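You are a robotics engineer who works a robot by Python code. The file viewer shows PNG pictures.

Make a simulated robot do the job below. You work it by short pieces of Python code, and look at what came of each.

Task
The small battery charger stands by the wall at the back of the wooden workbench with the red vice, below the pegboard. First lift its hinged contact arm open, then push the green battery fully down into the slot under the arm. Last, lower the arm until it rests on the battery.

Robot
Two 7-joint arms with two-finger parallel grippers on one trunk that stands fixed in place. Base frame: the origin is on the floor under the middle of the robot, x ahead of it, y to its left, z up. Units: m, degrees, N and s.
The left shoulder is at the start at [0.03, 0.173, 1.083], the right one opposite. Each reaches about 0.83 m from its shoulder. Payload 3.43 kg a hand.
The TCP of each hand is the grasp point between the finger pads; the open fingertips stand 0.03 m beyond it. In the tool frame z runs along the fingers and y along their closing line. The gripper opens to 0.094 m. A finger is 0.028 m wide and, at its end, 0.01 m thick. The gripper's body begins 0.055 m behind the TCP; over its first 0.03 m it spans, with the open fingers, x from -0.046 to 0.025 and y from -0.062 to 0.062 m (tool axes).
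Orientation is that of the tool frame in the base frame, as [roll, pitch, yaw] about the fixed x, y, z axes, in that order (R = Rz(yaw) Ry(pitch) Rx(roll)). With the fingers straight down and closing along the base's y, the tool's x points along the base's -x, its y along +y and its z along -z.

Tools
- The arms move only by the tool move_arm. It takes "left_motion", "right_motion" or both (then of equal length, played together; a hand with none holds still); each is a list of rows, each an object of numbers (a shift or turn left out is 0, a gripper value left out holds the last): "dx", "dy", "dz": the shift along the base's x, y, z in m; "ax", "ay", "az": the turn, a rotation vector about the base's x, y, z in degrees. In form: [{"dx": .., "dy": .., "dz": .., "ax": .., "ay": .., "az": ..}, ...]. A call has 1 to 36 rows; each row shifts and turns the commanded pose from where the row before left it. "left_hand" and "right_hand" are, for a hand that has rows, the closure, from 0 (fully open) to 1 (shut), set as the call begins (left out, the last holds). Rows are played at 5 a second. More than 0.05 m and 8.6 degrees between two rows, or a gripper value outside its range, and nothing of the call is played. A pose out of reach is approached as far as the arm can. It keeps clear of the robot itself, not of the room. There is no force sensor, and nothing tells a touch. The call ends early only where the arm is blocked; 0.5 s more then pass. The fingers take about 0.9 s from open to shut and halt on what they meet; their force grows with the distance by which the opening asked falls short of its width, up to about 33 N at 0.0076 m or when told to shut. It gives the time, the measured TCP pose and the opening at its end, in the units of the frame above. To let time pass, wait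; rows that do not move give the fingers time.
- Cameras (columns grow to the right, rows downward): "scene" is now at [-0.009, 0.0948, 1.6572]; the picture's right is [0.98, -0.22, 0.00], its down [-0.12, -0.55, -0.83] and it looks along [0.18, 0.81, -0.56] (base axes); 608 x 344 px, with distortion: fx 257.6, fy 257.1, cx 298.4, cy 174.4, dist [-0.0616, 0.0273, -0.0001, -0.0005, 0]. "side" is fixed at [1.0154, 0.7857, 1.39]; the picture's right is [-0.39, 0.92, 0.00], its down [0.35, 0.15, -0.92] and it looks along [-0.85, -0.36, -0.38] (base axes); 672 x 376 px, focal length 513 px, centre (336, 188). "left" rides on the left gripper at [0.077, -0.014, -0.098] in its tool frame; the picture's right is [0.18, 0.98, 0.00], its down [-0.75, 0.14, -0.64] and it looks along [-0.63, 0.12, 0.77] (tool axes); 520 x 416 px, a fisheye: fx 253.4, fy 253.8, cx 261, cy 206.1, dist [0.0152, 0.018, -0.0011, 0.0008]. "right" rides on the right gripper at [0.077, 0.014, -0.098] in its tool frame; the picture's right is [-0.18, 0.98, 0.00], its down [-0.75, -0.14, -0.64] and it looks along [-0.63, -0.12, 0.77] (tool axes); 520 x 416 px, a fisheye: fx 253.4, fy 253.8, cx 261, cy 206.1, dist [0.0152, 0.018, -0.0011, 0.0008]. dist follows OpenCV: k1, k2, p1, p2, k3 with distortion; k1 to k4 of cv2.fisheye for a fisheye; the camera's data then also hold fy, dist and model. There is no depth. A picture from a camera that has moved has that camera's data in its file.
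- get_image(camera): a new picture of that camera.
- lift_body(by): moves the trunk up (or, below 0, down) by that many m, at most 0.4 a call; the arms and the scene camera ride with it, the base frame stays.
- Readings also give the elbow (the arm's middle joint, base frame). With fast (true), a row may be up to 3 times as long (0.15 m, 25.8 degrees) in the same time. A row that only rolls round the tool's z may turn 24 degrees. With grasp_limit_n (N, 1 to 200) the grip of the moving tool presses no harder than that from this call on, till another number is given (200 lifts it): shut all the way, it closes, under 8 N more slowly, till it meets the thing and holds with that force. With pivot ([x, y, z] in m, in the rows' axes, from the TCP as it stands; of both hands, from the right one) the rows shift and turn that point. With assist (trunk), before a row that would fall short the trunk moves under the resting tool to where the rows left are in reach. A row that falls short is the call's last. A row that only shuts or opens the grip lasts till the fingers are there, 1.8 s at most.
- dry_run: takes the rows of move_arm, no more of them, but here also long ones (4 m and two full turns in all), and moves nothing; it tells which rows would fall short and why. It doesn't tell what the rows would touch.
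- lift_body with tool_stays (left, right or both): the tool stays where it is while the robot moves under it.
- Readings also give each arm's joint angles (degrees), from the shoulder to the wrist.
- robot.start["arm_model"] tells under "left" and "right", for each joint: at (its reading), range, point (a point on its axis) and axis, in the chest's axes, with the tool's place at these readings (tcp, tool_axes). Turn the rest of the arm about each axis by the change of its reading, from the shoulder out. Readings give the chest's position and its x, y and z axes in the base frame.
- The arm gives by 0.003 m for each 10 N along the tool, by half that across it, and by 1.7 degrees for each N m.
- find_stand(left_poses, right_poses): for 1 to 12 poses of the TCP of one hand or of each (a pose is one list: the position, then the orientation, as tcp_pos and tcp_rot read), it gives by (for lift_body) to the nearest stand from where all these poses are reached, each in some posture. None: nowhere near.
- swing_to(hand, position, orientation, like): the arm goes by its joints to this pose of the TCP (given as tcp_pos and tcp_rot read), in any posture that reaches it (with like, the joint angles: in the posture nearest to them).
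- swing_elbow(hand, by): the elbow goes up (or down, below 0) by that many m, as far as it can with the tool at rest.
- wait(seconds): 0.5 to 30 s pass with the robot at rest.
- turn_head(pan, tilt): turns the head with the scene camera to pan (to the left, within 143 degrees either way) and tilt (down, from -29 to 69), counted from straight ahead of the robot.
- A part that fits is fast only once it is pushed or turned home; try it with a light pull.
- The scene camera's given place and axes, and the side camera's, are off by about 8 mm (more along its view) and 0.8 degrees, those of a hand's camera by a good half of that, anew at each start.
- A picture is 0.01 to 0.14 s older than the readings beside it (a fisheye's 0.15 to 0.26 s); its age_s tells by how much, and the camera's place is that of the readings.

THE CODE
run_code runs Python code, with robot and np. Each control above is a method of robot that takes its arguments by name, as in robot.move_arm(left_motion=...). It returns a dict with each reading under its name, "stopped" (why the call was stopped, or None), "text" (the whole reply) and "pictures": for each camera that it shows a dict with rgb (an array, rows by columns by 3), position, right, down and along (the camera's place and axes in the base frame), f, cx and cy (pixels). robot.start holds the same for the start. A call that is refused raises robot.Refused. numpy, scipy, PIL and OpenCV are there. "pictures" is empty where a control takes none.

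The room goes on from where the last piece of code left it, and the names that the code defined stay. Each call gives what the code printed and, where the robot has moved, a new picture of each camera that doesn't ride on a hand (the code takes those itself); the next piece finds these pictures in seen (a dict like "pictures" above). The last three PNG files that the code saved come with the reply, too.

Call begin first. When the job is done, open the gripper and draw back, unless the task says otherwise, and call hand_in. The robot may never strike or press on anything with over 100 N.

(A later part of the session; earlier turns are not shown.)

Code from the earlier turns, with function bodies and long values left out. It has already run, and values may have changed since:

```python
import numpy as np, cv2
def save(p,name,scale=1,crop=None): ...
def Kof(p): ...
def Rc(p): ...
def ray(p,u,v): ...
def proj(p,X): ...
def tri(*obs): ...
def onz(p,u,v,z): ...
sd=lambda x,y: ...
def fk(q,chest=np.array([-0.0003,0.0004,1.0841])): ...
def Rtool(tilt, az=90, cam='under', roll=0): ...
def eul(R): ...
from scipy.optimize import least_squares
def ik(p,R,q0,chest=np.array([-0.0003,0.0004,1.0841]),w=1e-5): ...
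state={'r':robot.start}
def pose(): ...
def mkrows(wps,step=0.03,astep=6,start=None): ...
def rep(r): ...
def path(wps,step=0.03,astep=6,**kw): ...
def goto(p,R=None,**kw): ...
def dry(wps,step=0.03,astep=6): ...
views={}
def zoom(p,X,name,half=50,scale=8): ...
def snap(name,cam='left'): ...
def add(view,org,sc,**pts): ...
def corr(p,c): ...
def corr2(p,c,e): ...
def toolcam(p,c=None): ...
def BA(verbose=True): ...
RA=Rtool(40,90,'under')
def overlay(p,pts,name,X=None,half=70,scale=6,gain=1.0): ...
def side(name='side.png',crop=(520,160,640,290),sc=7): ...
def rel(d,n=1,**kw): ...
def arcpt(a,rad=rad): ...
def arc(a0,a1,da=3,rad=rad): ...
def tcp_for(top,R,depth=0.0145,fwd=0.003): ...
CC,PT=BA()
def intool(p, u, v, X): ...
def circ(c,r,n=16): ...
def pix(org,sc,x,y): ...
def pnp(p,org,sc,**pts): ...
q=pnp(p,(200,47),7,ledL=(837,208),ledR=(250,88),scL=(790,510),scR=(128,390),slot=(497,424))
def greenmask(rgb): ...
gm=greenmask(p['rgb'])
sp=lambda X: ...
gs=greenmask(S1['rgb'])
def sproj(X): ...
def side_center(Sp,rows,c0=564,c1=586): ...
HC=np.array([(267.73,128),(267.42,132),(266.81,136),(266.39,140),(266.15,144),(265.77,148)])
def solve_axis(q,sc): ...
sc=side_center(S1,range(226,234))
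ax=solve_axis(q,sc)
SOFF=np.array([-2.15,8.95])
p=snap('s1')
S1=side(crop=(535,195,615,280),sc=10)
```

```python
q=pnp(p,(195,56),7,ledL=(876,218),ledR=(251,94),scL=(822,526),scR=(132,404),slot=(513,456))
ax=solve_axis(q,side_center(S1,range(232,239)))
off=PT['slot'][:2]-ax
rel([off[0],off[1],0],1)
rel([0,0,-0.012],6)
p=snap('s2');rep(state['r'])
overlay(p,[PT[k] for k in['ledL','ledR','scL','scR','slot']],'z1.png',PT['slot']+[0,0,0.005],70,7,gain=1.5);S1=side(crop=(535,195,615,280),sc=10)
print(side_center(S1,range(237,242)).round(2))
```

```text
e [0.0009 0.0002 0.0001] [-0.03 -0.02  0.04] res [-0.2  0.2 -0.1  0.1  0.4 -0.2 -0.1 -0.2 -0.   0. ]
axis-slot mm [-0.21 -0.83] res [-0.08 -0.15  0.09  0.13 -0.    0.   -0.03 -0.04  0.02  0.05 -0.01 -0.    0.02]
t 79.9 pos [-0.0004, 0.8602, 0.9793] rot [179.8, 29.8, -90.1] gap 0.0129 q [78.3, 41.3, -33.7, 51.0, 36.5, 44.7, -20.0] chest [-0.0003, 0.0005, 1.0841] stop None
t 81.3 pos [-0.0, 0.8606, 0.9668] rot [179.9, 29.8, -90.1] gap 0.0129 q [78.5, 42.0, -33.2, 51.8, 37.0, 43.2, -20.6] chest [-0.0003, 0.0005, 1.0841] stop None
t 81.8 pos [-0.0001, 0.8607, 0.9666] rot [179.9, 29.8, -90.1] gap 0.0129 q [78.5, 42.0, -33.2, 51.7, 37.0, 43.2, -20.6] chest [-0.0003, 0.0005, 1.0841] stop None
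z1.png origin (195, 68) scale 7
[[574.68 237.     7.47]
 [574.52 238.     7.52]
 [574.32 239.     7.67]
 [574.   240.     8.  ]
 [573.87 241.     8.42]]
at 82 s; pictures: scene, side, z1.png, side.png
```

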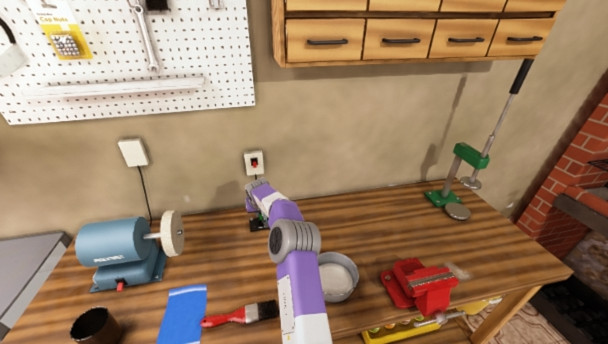

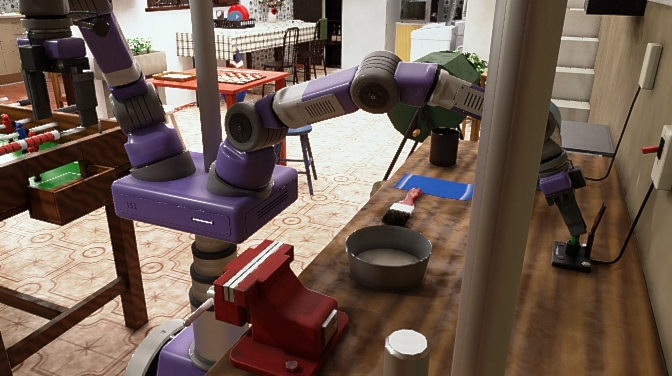

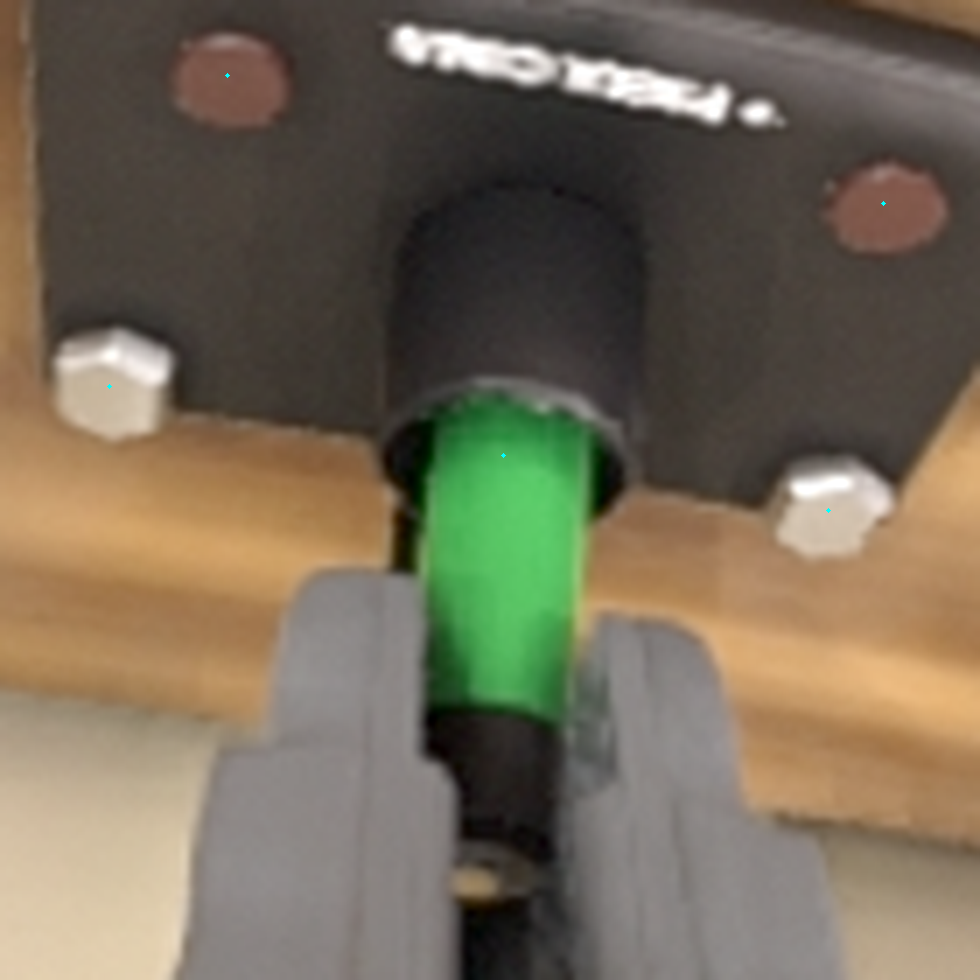

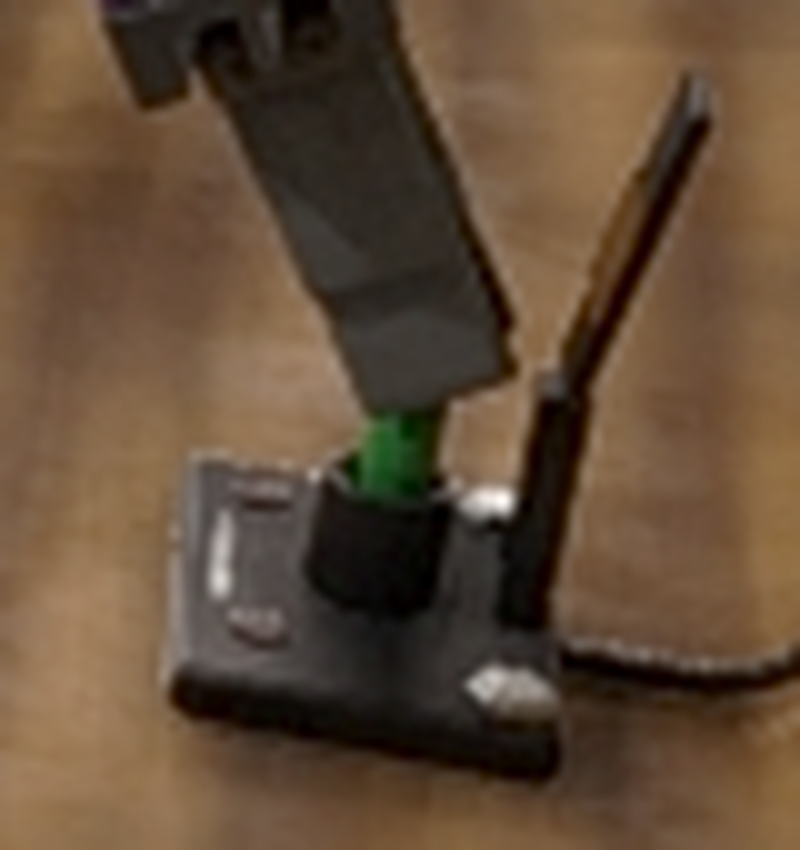

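```python
def ledpix(p,k):
    u,v=proj(corr(p,CC),PT[k])[0];u0,v0=int(u)-14,int(v)-12
    a=p['rgb'][v0:v0+25,u0:u0+29].astype(float);m=np.clip((a[...,0]-a[...,1]-8)/12,0,1)
    yy,xx=np.mgrid[v0:v0+25,u0:u0+29];return np.array([(m*xx).sum(),(m*yy).sum()])/m.sum()
def band(p):
    g=greenmask(p['rgb'])[150:190,261:270].mean(1);i=np.argmin(np.diff(g));d=-np.diff(g)[i-2:i+3];return 150.5+(d*np.arange(i-2,i+3)).sum()/d.sum()
def track(p,ref):
    # vertical travel of the hand since ref, from the two lamps
    q=corr(ref,CC);out=[]
    for k in['ledL','ledR']:
        d=ledpix(p,k)-ledpix(ref,k)
        s=least_squares(lambda x:proj(q,PT[k]-[x[0],0,x[1]])[0]-proj(q,PT[k])[0]-d,[0,0],x_scale=.001);out.append(s.x)
    return (np.mean(out,0)*1000).round(2)
ref=views['s2'];print(track(views['s1'],ref),band(ref),band(views['s1']))
tot=0
for i in range(4):
    rel([0,0,-0.003],3);tot+=3
    p=snap('s3_%d'%i);tr=track(p,ref);print('cmd',-tot,'seen',tr,'band',round(band(p),2))
    if tr[1]+tot>2.5:break
overlay(p,[PT[k] for k in['ledL','ledR','scL','scR','slot']],'z1.png',PT['slot']+[0,0,0.005],70,7,gain=1.5);S1=side(crop=(535,195,615,280),sc=10)
```

```text
[-0.25 10.36] 168.23435114503818 168.2005988023952
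t 82.7 pos [0.0008, 0.8611, 0.9641] rot [179.9, 29.8, -90.1] gap 0.0129 q [78.6, 42.3, -33.0, 51.8, 37.0, 42.9, -20.7] chest [-0.0003, 0.0004, 1.0841] stop None
cmd -3 seen [ 0.13 -2.89] band 168.23
t 84.1 pos [-0.0002, 0.8615, 0.9612] rot [179.8, 29.8, -90.1] gap 0.0129 q [78.7, 42.6, -32.9, 51.6, 37.1, 42.7, -20.7] chest [-0.0003, 0.0004, 1.0841] stop None
cmd -6 seen [ 0.67 -5.01] band 168.2
t 85.5 pos [-0.0022, 0.8608, 0.9587] rot [179.8, 29.8, -90.1] gap 0.0129 q [78.8, 42.9, -32.7, 51.6, 37.3, 42.5, -20.9] chest [-0.0003, 0.0004, 1.0841] stop None
cmd -9 seen [-0.15 -7.55] band 168.23
t 86.9 pos [-0.0009, 0.8606, 0.9552] rot [179.9, 29.8, -90.1] gap 0.0129 q [78.6, 42.8, -32.6, 52.4, 37.3, 41.7, -21.1] chest [-0.0004, 0.0004, 1.0841] stop None
cmd -12 seen [  0.56 -11.69] band 168.23
z1.png origin (196, 85) scale 7
at 87 s; pictures: scene, side, z1.png, side.png
```

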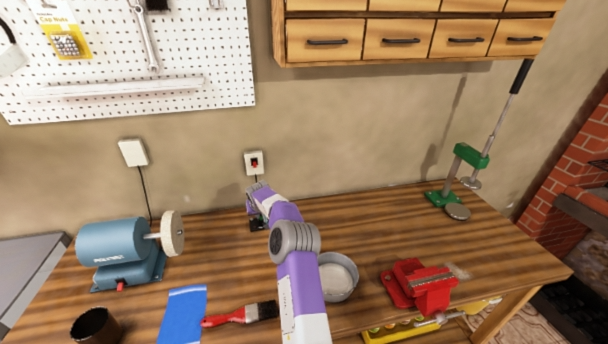

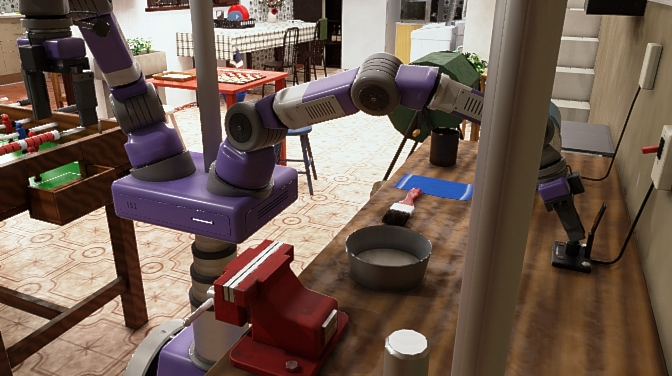

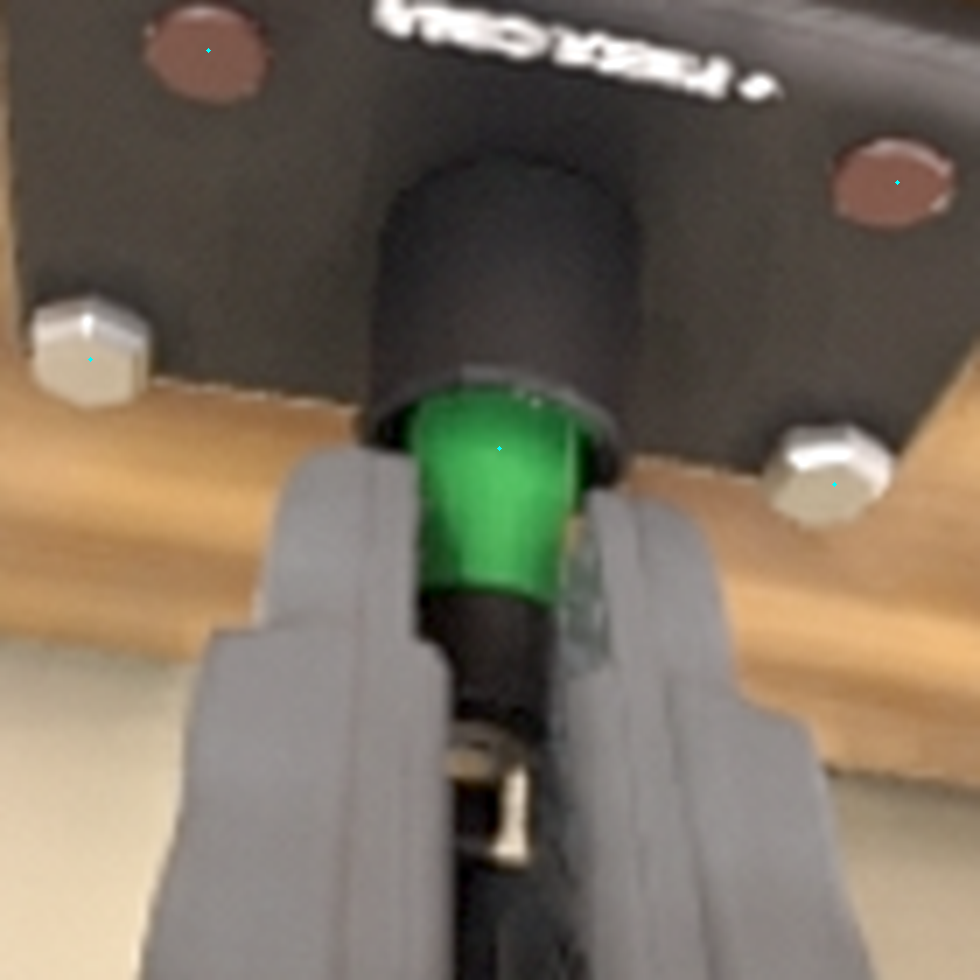

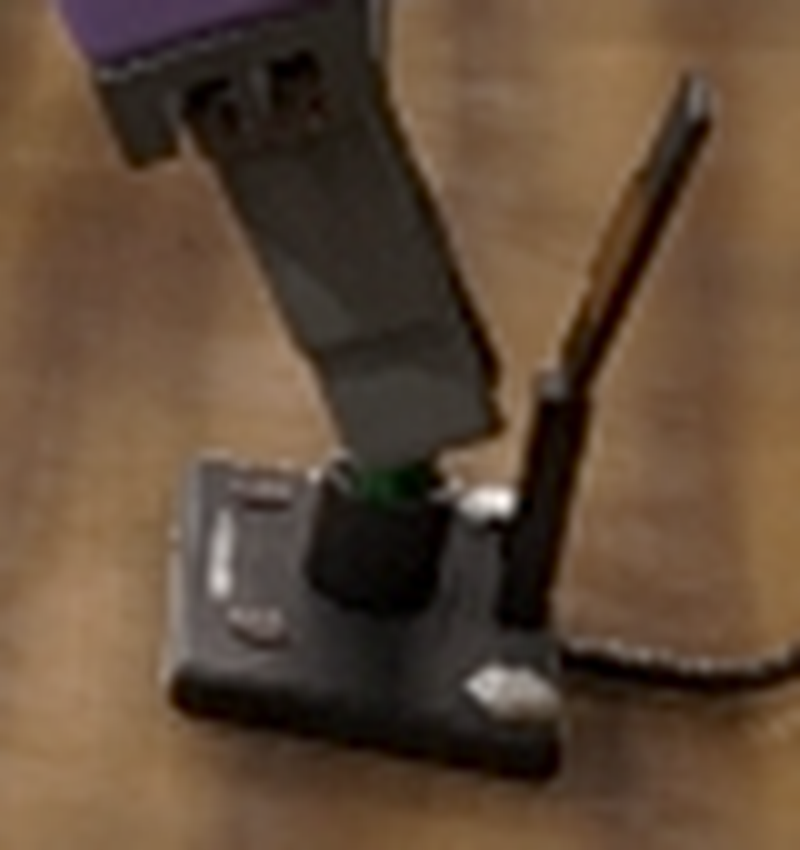

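```python
for i in range(4):
    rel([0,0,-0.002],2);tot+=2
    p=snap('s4_%d'%i);tr=track(p,ref);print('cmd',-tot,'seen',tr,'band',round(band(p),2))
    if tr[1]+tot>3.5:break
overlay(p,[PT[k] for k in['ledL','ledR','scL','scR','slot']],'z1.png',PT['slot']+[0,0,0.005],70,7,gain=1.5);S1=side(crop=(535,195,615,280),sc=10)
```

```text
t 88.1 pos [-0.0004, 0.8603, 0.9528] rot [179.8, 29.8, -90.1] gap 0.0129 q [78.7, 42.9, -32.5, 52.4, 37.4, 41.6, -21.2] chest [-0.0003, 0.0004, 1.0841] stop None
cmd -14 seen [  0.62 -13.25] band 168.21
t 89.2 pos [-0.0004, 0.8603, 0.9524] rot [179.8, 30.0, -90.1] gap 0.0129 q [78.7, 42.9, -32.4, 52.6, 37.5, 41.2, -21.4] chest [-0.0003, 0.0001, 1.0841] stop None
cmd -16 seen [  0.4  -13.64] band 168.24
t 90.4 pos [-0.0006, 0.8603, 0.9524] rot [179.9, 30.1, -90.2] gap 0.0129 q [78.8, 43.0, -32.2, 52.6, 37.6, 41.1, -21.6] chest [-0.0015, -0.0002, 1.0836] stop None
cmd -18 seen [  0.53 -13.48] band 168.24
z1.png origin (195, 87) scale 7
at 91 s; pictures: scene, side, z1.png, side.png
```

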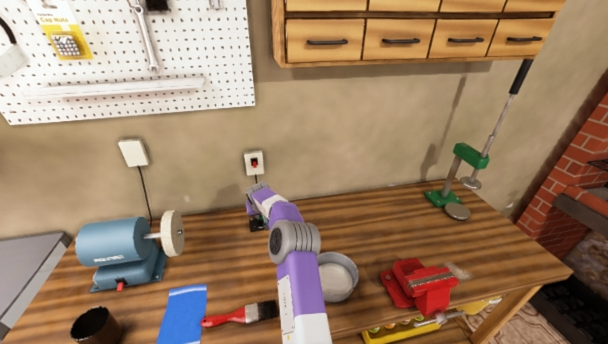

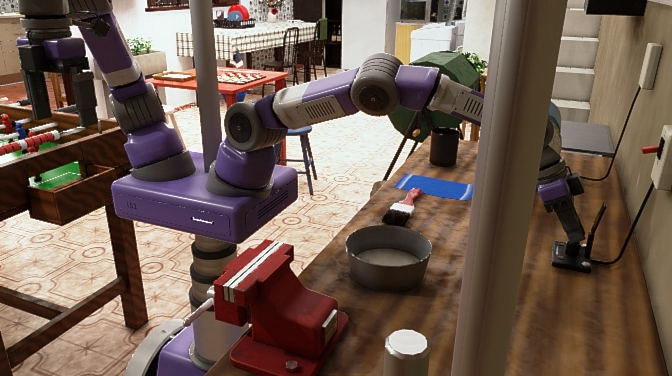

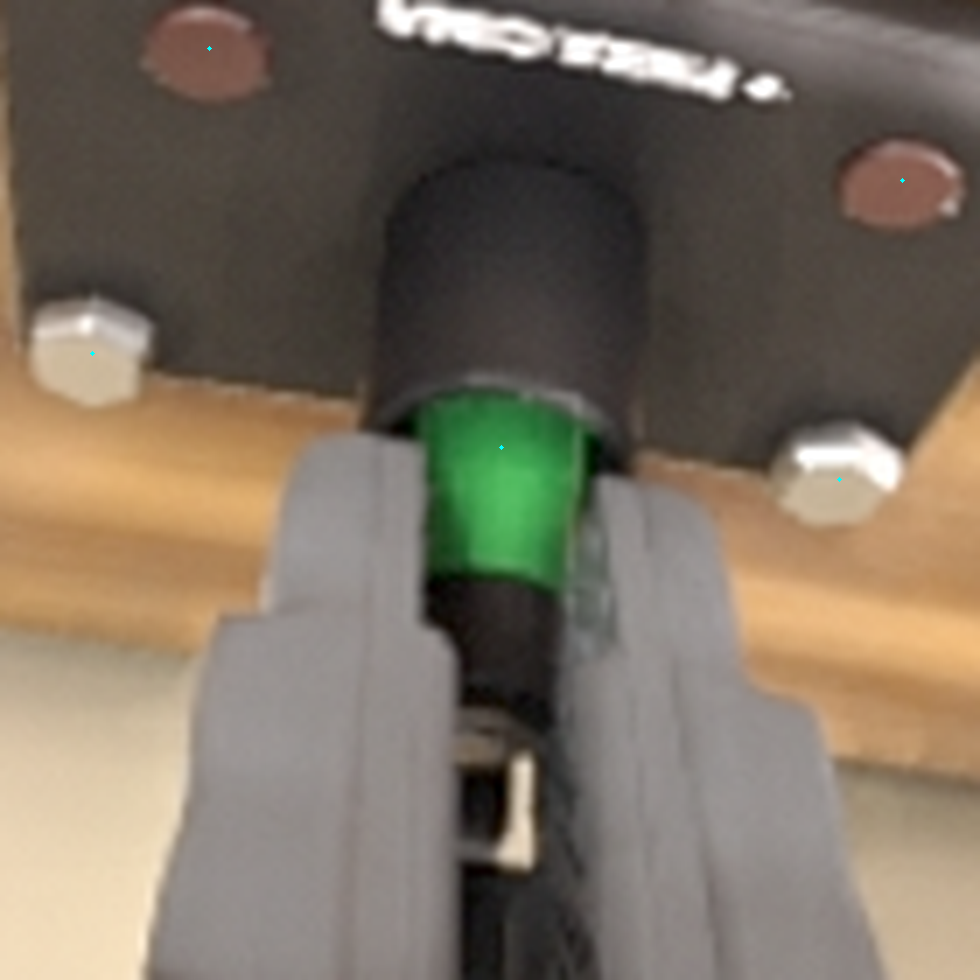

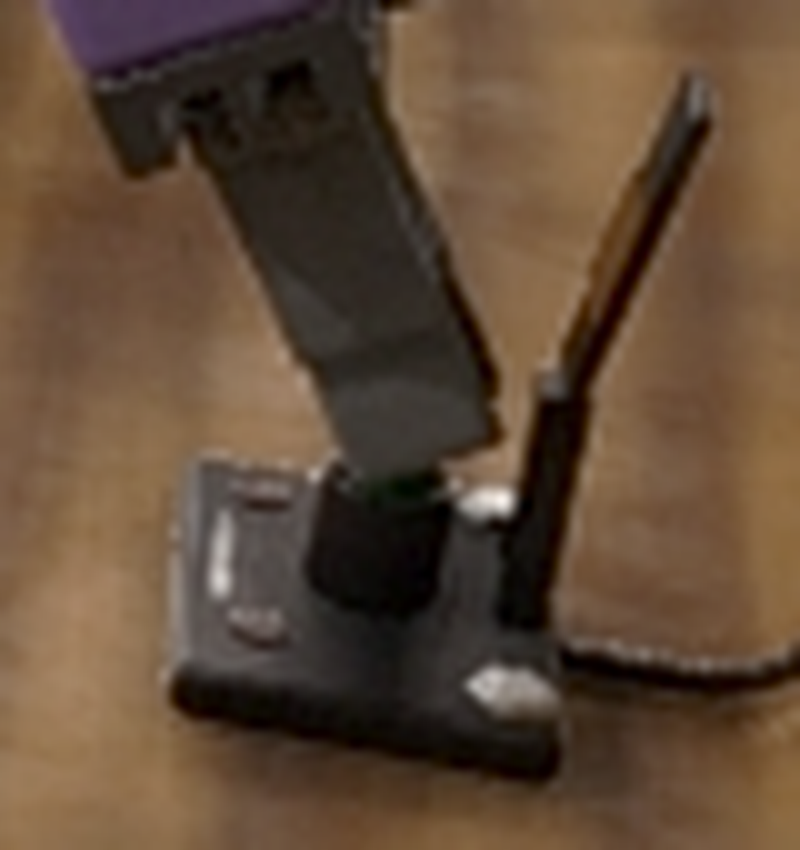

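```python
rel([0,0,-0.002],2);tot+=2
p=snap('s5');print('cmd',-tot,'seen',track(p,ref),'band',round(band(p),2))
rel([0,0,0.005],3)
p=snap('s6');print('unloaded seen',track(p,ref),'band',round(band(p),2))
r=robot.move_arm(left_motion=[{}]*6,left_hand=0.55);state['r']=r;rep(r)
p=snap('s7');overlay(p,[PT[k] for k in['ledL','ledR','scL','scR','slot']],'z0.png',PT['slot']+[0,0,0.005],70,7,gain=1.5)
rel([0,-0.025,0.035],5)
p=snap('s8')
overlay(p,[PT[k] for k in['ledL','ledR','scL','scR','slot']],'z1.png',PT['slot']+[0,0,0.02],70,7,gain=1.5);S1=side(crop=(535,195,615,280),sc=10)
```

```text
t 91.5 pos [-0.0005, 0.8602, 0.9523] rot [179.7, 30.2, -90.2] gap 0.0129 q [78.7, 43.0, -32.3, 52.8, 37.6, 40.9, -21.5] chest [-0.0016, -0.0004, 1.0836] stop None
cmd -20 seen [  0.4  -13.63] band 168.18
t 92.8 pos [-0.0005, 0.8606, 0.9525] rot [179.9, 29.9, -90.1] gap 0.0129 q [78.7, 42.9, -32.4, 52.5, 37.4, 41.3, -21.3] chest [0.0002, 0.0001, 1.0831] stop None
unloaded seen [  0.42 -13.34] band 168.24
t 95.1 pos [-0.0008, 0.8604, 0.9528] rot [179.8, 29.9, -90.1] gap 0.0418 q [78.7, 43.0, -32.3, 52.6, 37.4, 41.2, -21.3] chest [0.0002, 0.0002, 1.0832] stop None
z0.png origin (194, 87) scale 7
t 97.2 pos [0.0005, 0.8365, 0.9853] rot [179.9, 29.9, -90.1] gap 0.0418 q [75.3, 34.8, -33.2, 62.5, 35.5, 39.7, -22.9] chest [0.0002, 0.0003, 1.0832] stop None
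z1.png origin (193, 83) scale 7
at 98 s; pictures: scene, side, z0.png, z1.png, side.png
```

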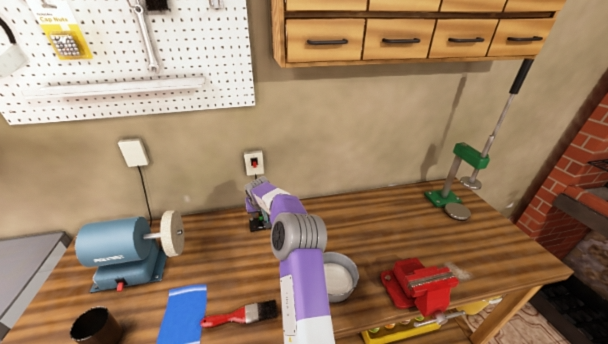

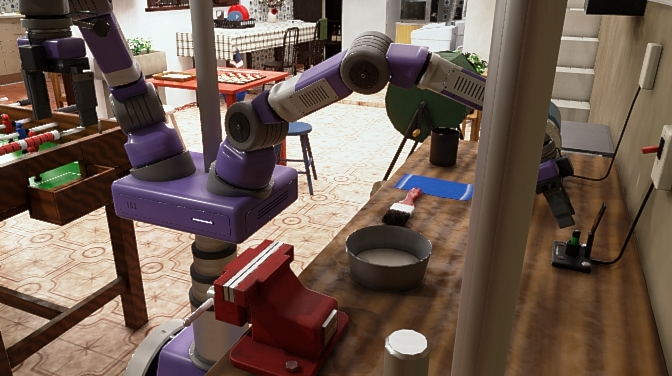

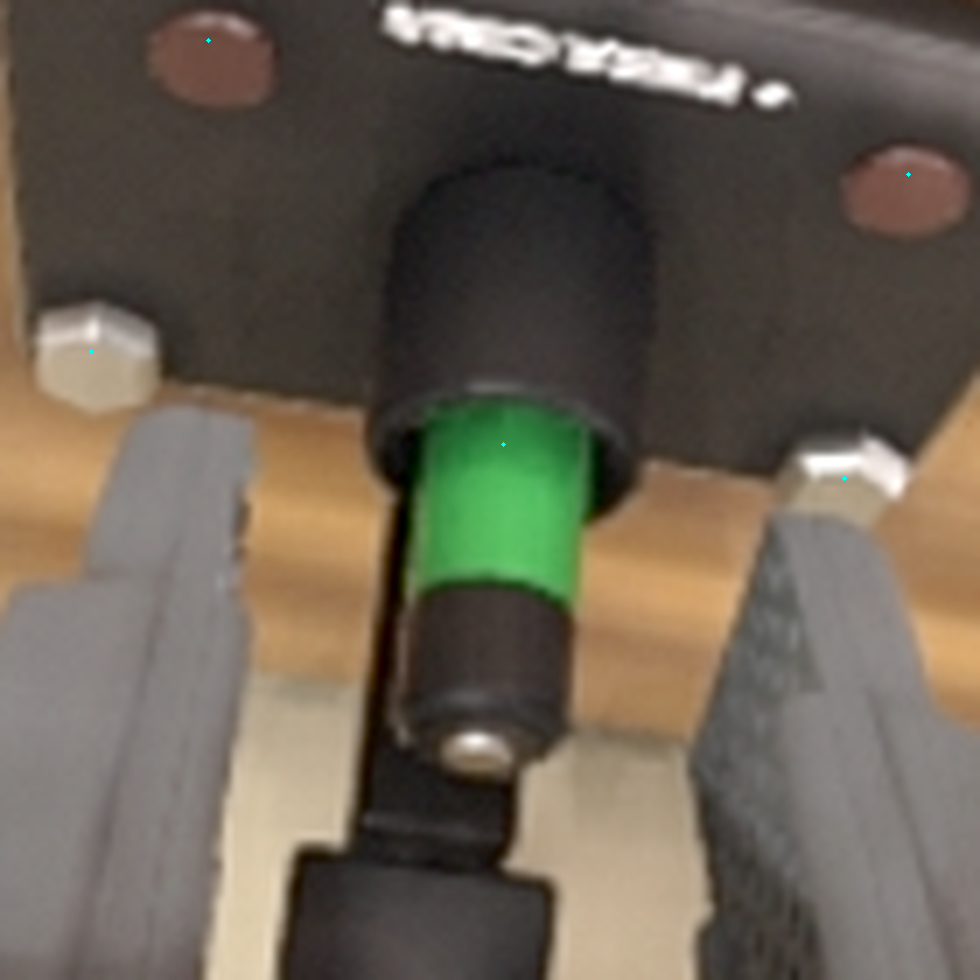

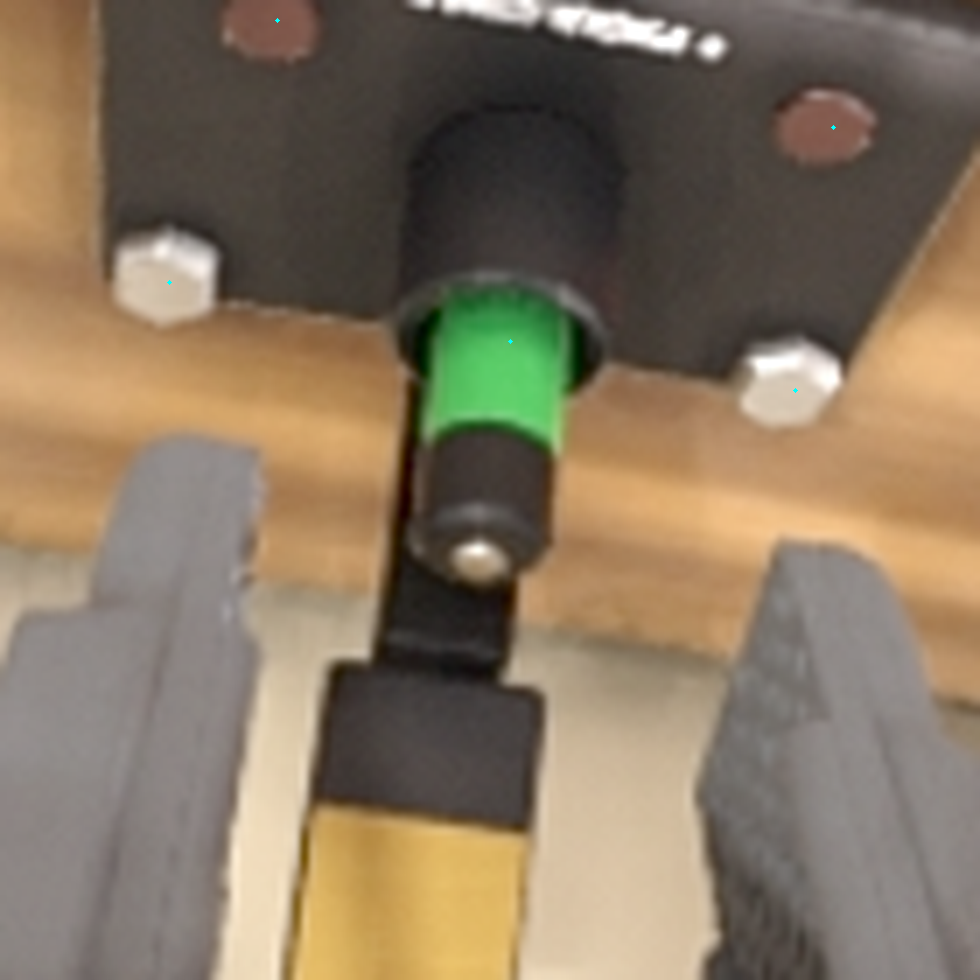

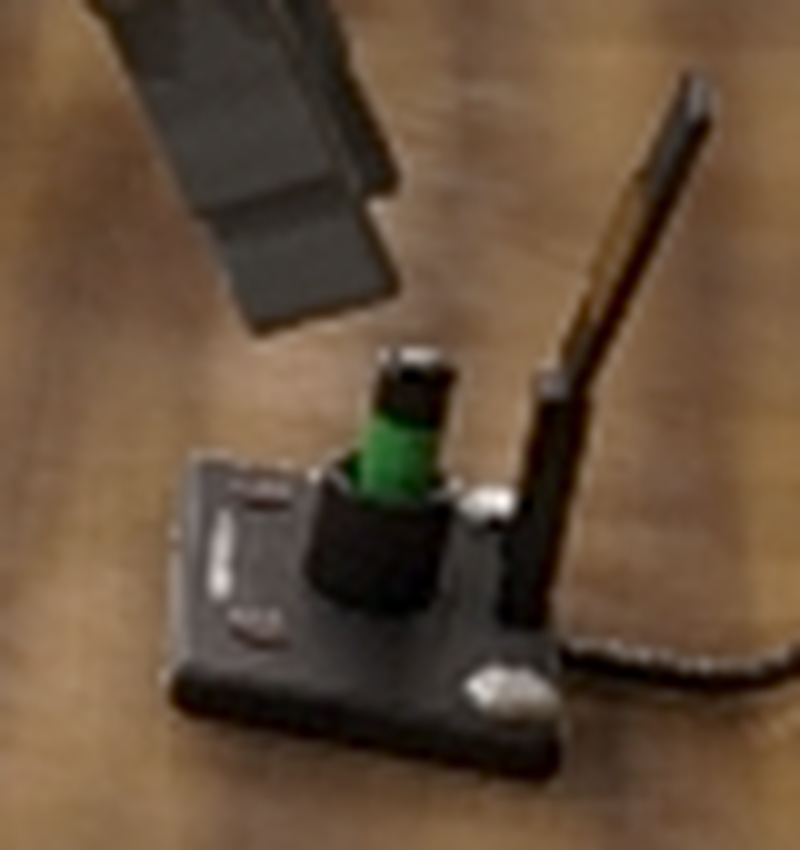

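```python
robot.move_arm(left_motion=[{}]*3,left_hand=0.47)
TO=np.array([-0.0008,0.8915,1.0135])
path([([0,0.835,1.03],RA),(TO-0.04*RA[:,2],RA)],step=0.012,astep=3)
goto(TO,RA,step=0.008)
p=snap('c0');rep(state['r']);overlay(p,[PT[k] for k in['ledL','ledR','scL','scR','slot']]+[arcpt(100,0.063)],'z1.png',arcpt(80,0.03),90,5);S1=side(crop=(530,150,660,290),sc=6)
```

```text
t 100.8 pos [-0.0016, 0.8645, 1.045] rot [179.9, 39.9, -90.1] gap 0.05 q [76.3, 32.2, -32.3, 59.2, 37.2, 35.3, -24.1] chest [0.0002, 0.0001, 1.0832] stop None
t 102.4 pos [-0.0007, 0.8923, 1.0144] rot [179.9, 39.9, -90.0] gap 0.05 q [79.9, 40.8, -31.5, 48.1, 38.6, 37.4, -21.5] chest [0.0002, 0.0002, 1.0832] stop None
t 102.9 pos [-0.0006, 0.8925, 1.0139] rot [179.9, 39.9, -90.0] gap 0.05 q [80.0, 40.9, -31.5, 48.0, 38.6, 37.3, -21.5] chest [0.0002, 0.0001, 1.0832] stop None
z1.png origin (181, 43) scale 5
at 103 s; pictures: scene, side, z1.png, side.png
```

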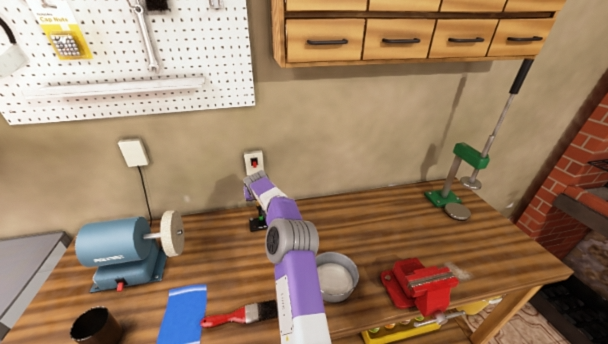

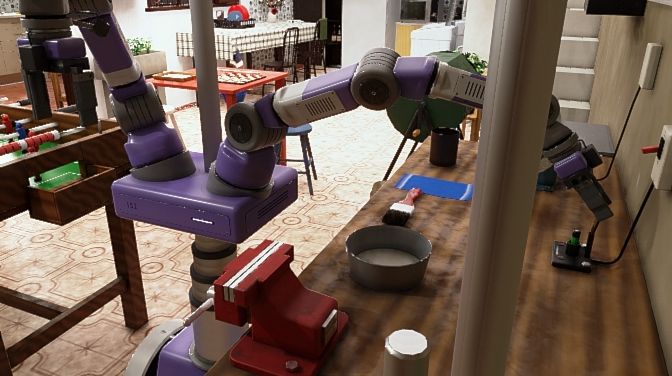

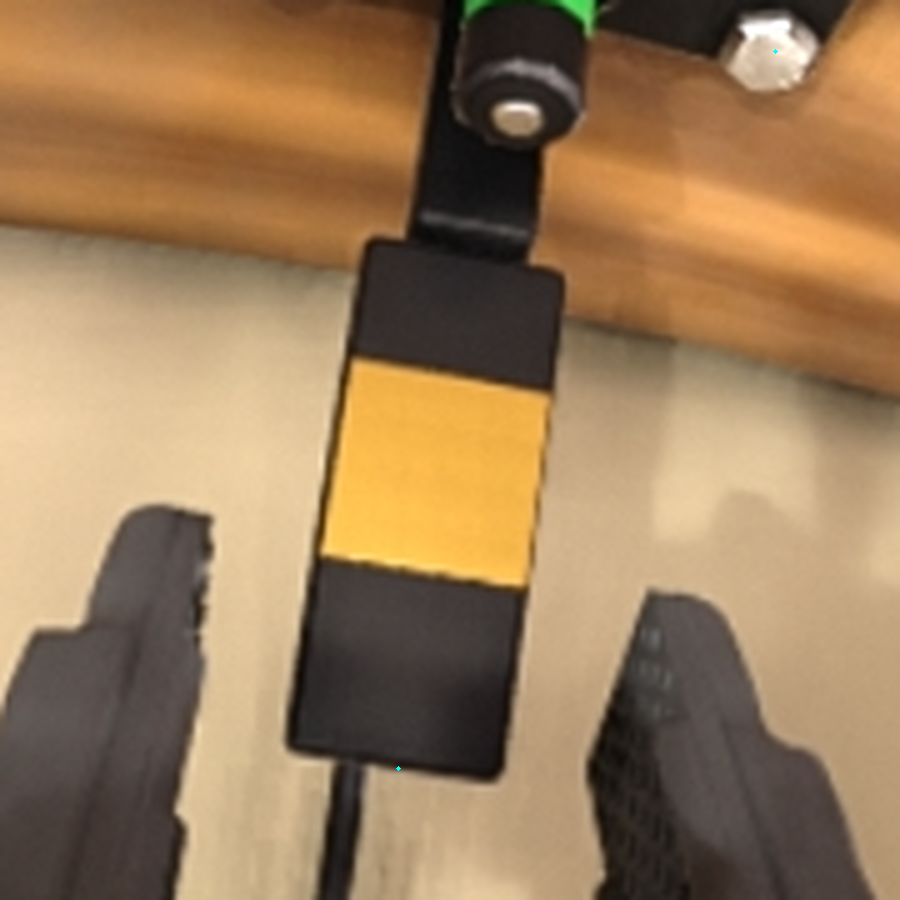

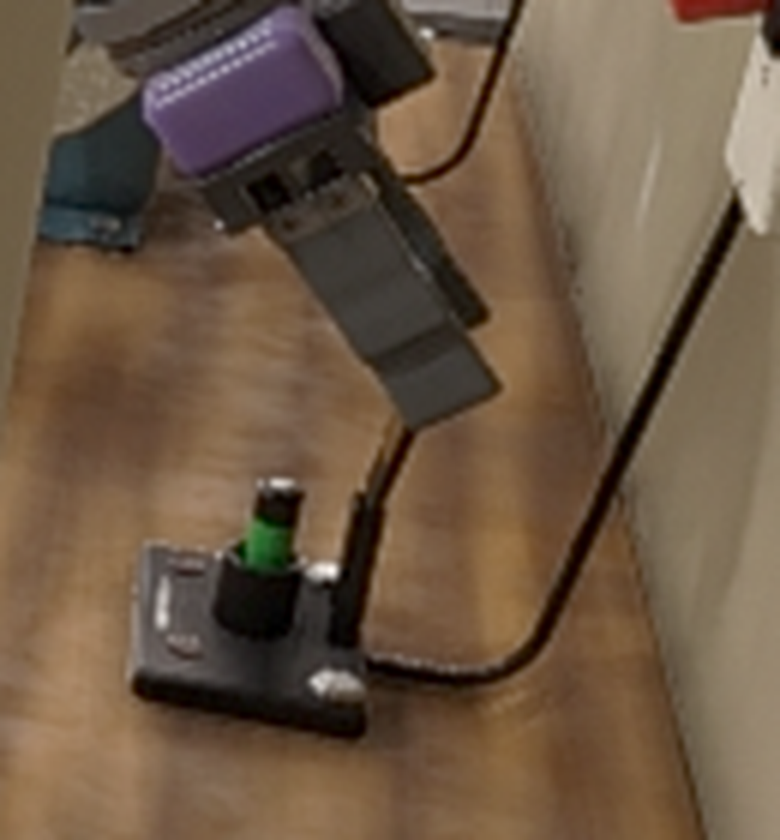

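```python
r=robot.move_arm(left_motion=[{}]*8,left_hand=1.0,grasp_limit_n=5);state['r']=r;rep(r)
if 0.02<r['left_finger_gap']<0.029:
    arc(100,50,da=2.5,rad=0.054)
    S1=side('side0.png',crop=(530,150,660,290),sc=6)
    arc(50,12,da=2.5,rad=0.054)
p=snap('c1');overlay(p,[PT[k] for k in['ledL','ledR','scL','scR','slot']],'z1.png',arcpt(0,0.03),70,7,gain=1.5);S1=side(crop=(535,195,615,280),sc=10)
```

```text
t 107.6 pos [-0.0008, 0.8921, 1.0139] rot [-180.0, 39.9, -90.0] gap 0.0261 q [80.0, 40.9, -31.4, 48.0, 38.7, 37.4, -21.6] chest [0.0005, 0.0001, 1.0832] stop None
t 111.9 pos [-0.0002, 0.847, 1.0013] rot [180.0, 40.1, -90.3] gap 0.026 q [76.9, 30.5, -27.4, 70.1, 40.1, 25.4, -30.7] chest [0.0004, 0.0006, 1.0832] stop None
t 115.4 pos [-0.0009, 0.8307, 0.9735] rot [180.0, 40.2, -89.9] gap 0.026 q [79.4, 29.0, -21.7, 77.7, 43.6, 18.3, -37.3] chest [0.0005, -0.0001, 1.0832] stop None
z1.png origin (192, 102) scale 7
at 116 s; pictures: scene, side, side0.png, z1.png, side.png
```

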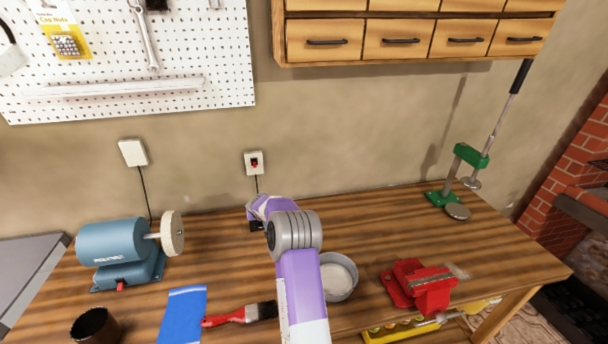

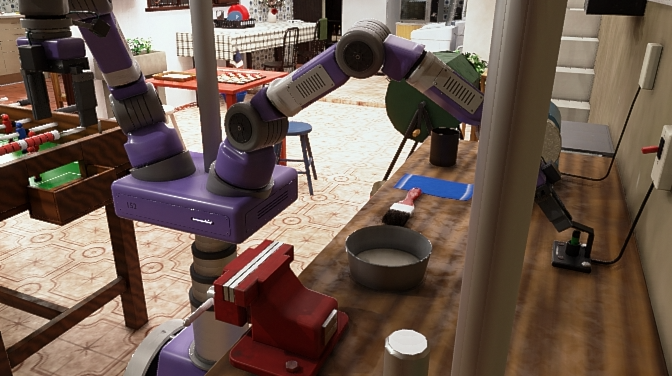

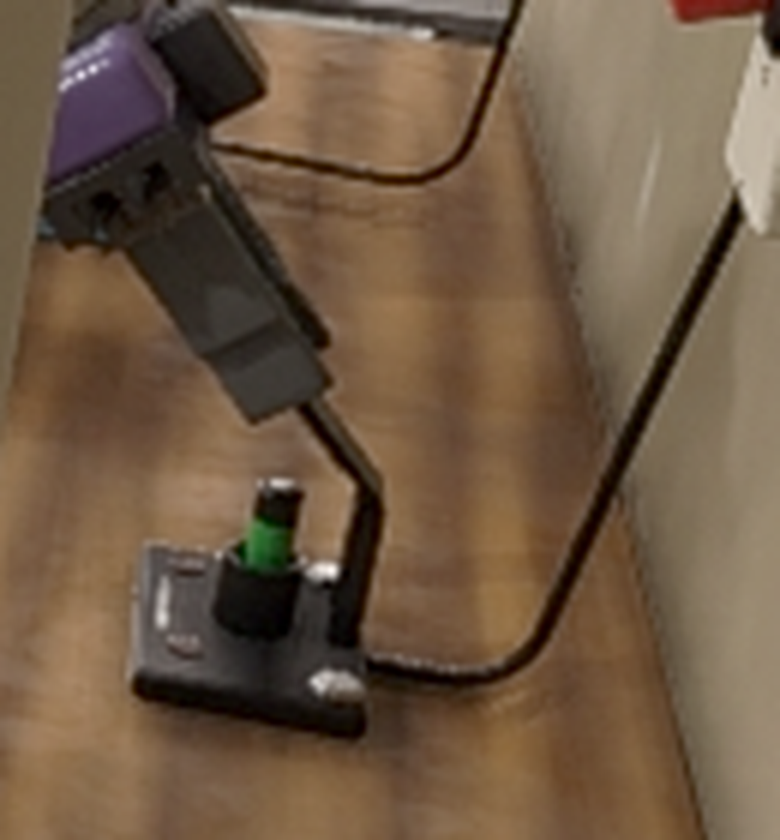

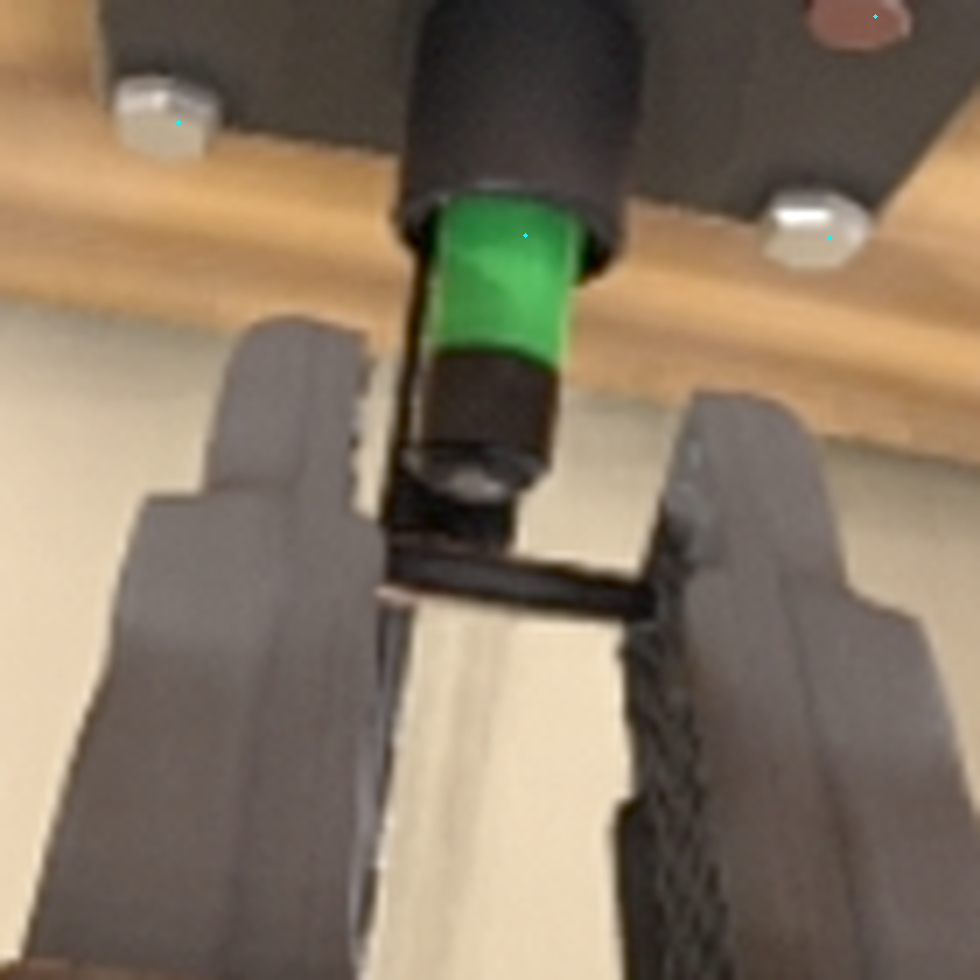

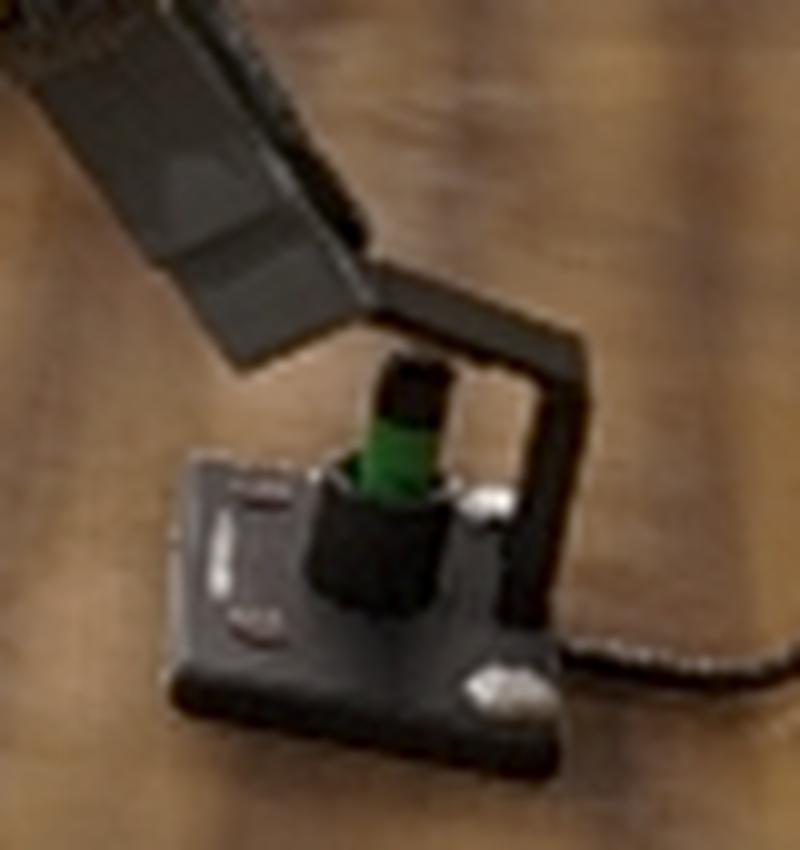

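```python
ref=views['c1']
def edge(p):
    g=p['rgb'][165:200,264:274].astype(float).mean((1,2));d=np.diff(g);i=np.argmax(d);dd=np.clip(d[i-2:i+3],0,None);return round(165.5+(dd*np.arange(i-2,i+3)).sum()/dd.sum(),2)
tiles=[ref['rgb'][115:205,222:312]];print('edge',edge(ref))
for i,(dy,dz) in enumerate([(-0.001,-0.007),(-0.0002,-0.003),(0,-0.0025),(0,-0.002),(0,-0.002)]):
    rel([0,dy,dz],3);p=snap('c2_%d'%i);print('seen',track(p,ref),'edge',edge(p));tiles.append(p['rgb'][115:205,222:312])
T=np.vstack([np.hstack(tiles[:3]),np.hstack(tiles[3:])]);save((255*(T/255.)**0.66).astype(np.uint8),'z1.png',6)
S1=side(crop=(535,195,615,280),sc=10)
```

```text
edge 189.58
t 116.9 pos [-0.0016, 0.8282, 0.9671] rot [-180.0, 40.1, -90.0] gap 0.0259 q [80.3, 29.4, -20.3, 78.3, 44.5, 17.3, -38.6] chest [0.0004, 0.0001, 1.0832] stop None
seen [-0.36 -8.14] edge 188.46
t 118.0 pos [-0.0009, 0.8283, 0.9641] rot [180.0, 40.2, -90.0] gap 0.0258 q [80.6, 29.4, -19.8, 78.6, 44.7, 16.7, -39.0] chest [0.0005, 0.0001, 1.0832] stop None
seen [ -0.65 -10.3 ] edge 188.08
t 119.3 pos [-0.0009, 0.829, 0.9634] rot [180.0, 40.2, -90.1] gap 0.0262 q [80.8, 29.6, -19.6, 78.5, 44.9, 16.7, -39.2] chest [0.0006, -0.0001, 1.0832] stop None
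seen [ -0.28 -11.95] edge 187.93
t 120.6 pos [-0.0007, 0.8271, 0.958] rot [-180.0, 40.2, -90.0] gap 0.0262 q [80.9, 29.8, -19.3, 78.6, 45.0, 16.3, -39.4] chest [0.0005, -0.0001, 1.0832] stop None
seen [ -0.4  -14.15] edge 187.52
t 121.8 pos [0.0002, 0.8283, 0.96] rot [-179.9, 40.2, -89.9] gap 0.0262 q [81.3, 29.9, -18.9, 78.5, 45.3, 16.3, -39.8] chest [-0.0004, -0.0015, 1.0835] stop None
seen [ -0.31 -14.38] edge 187.53
at 122 s; pictures: scene, side, z1.png, side.png
```

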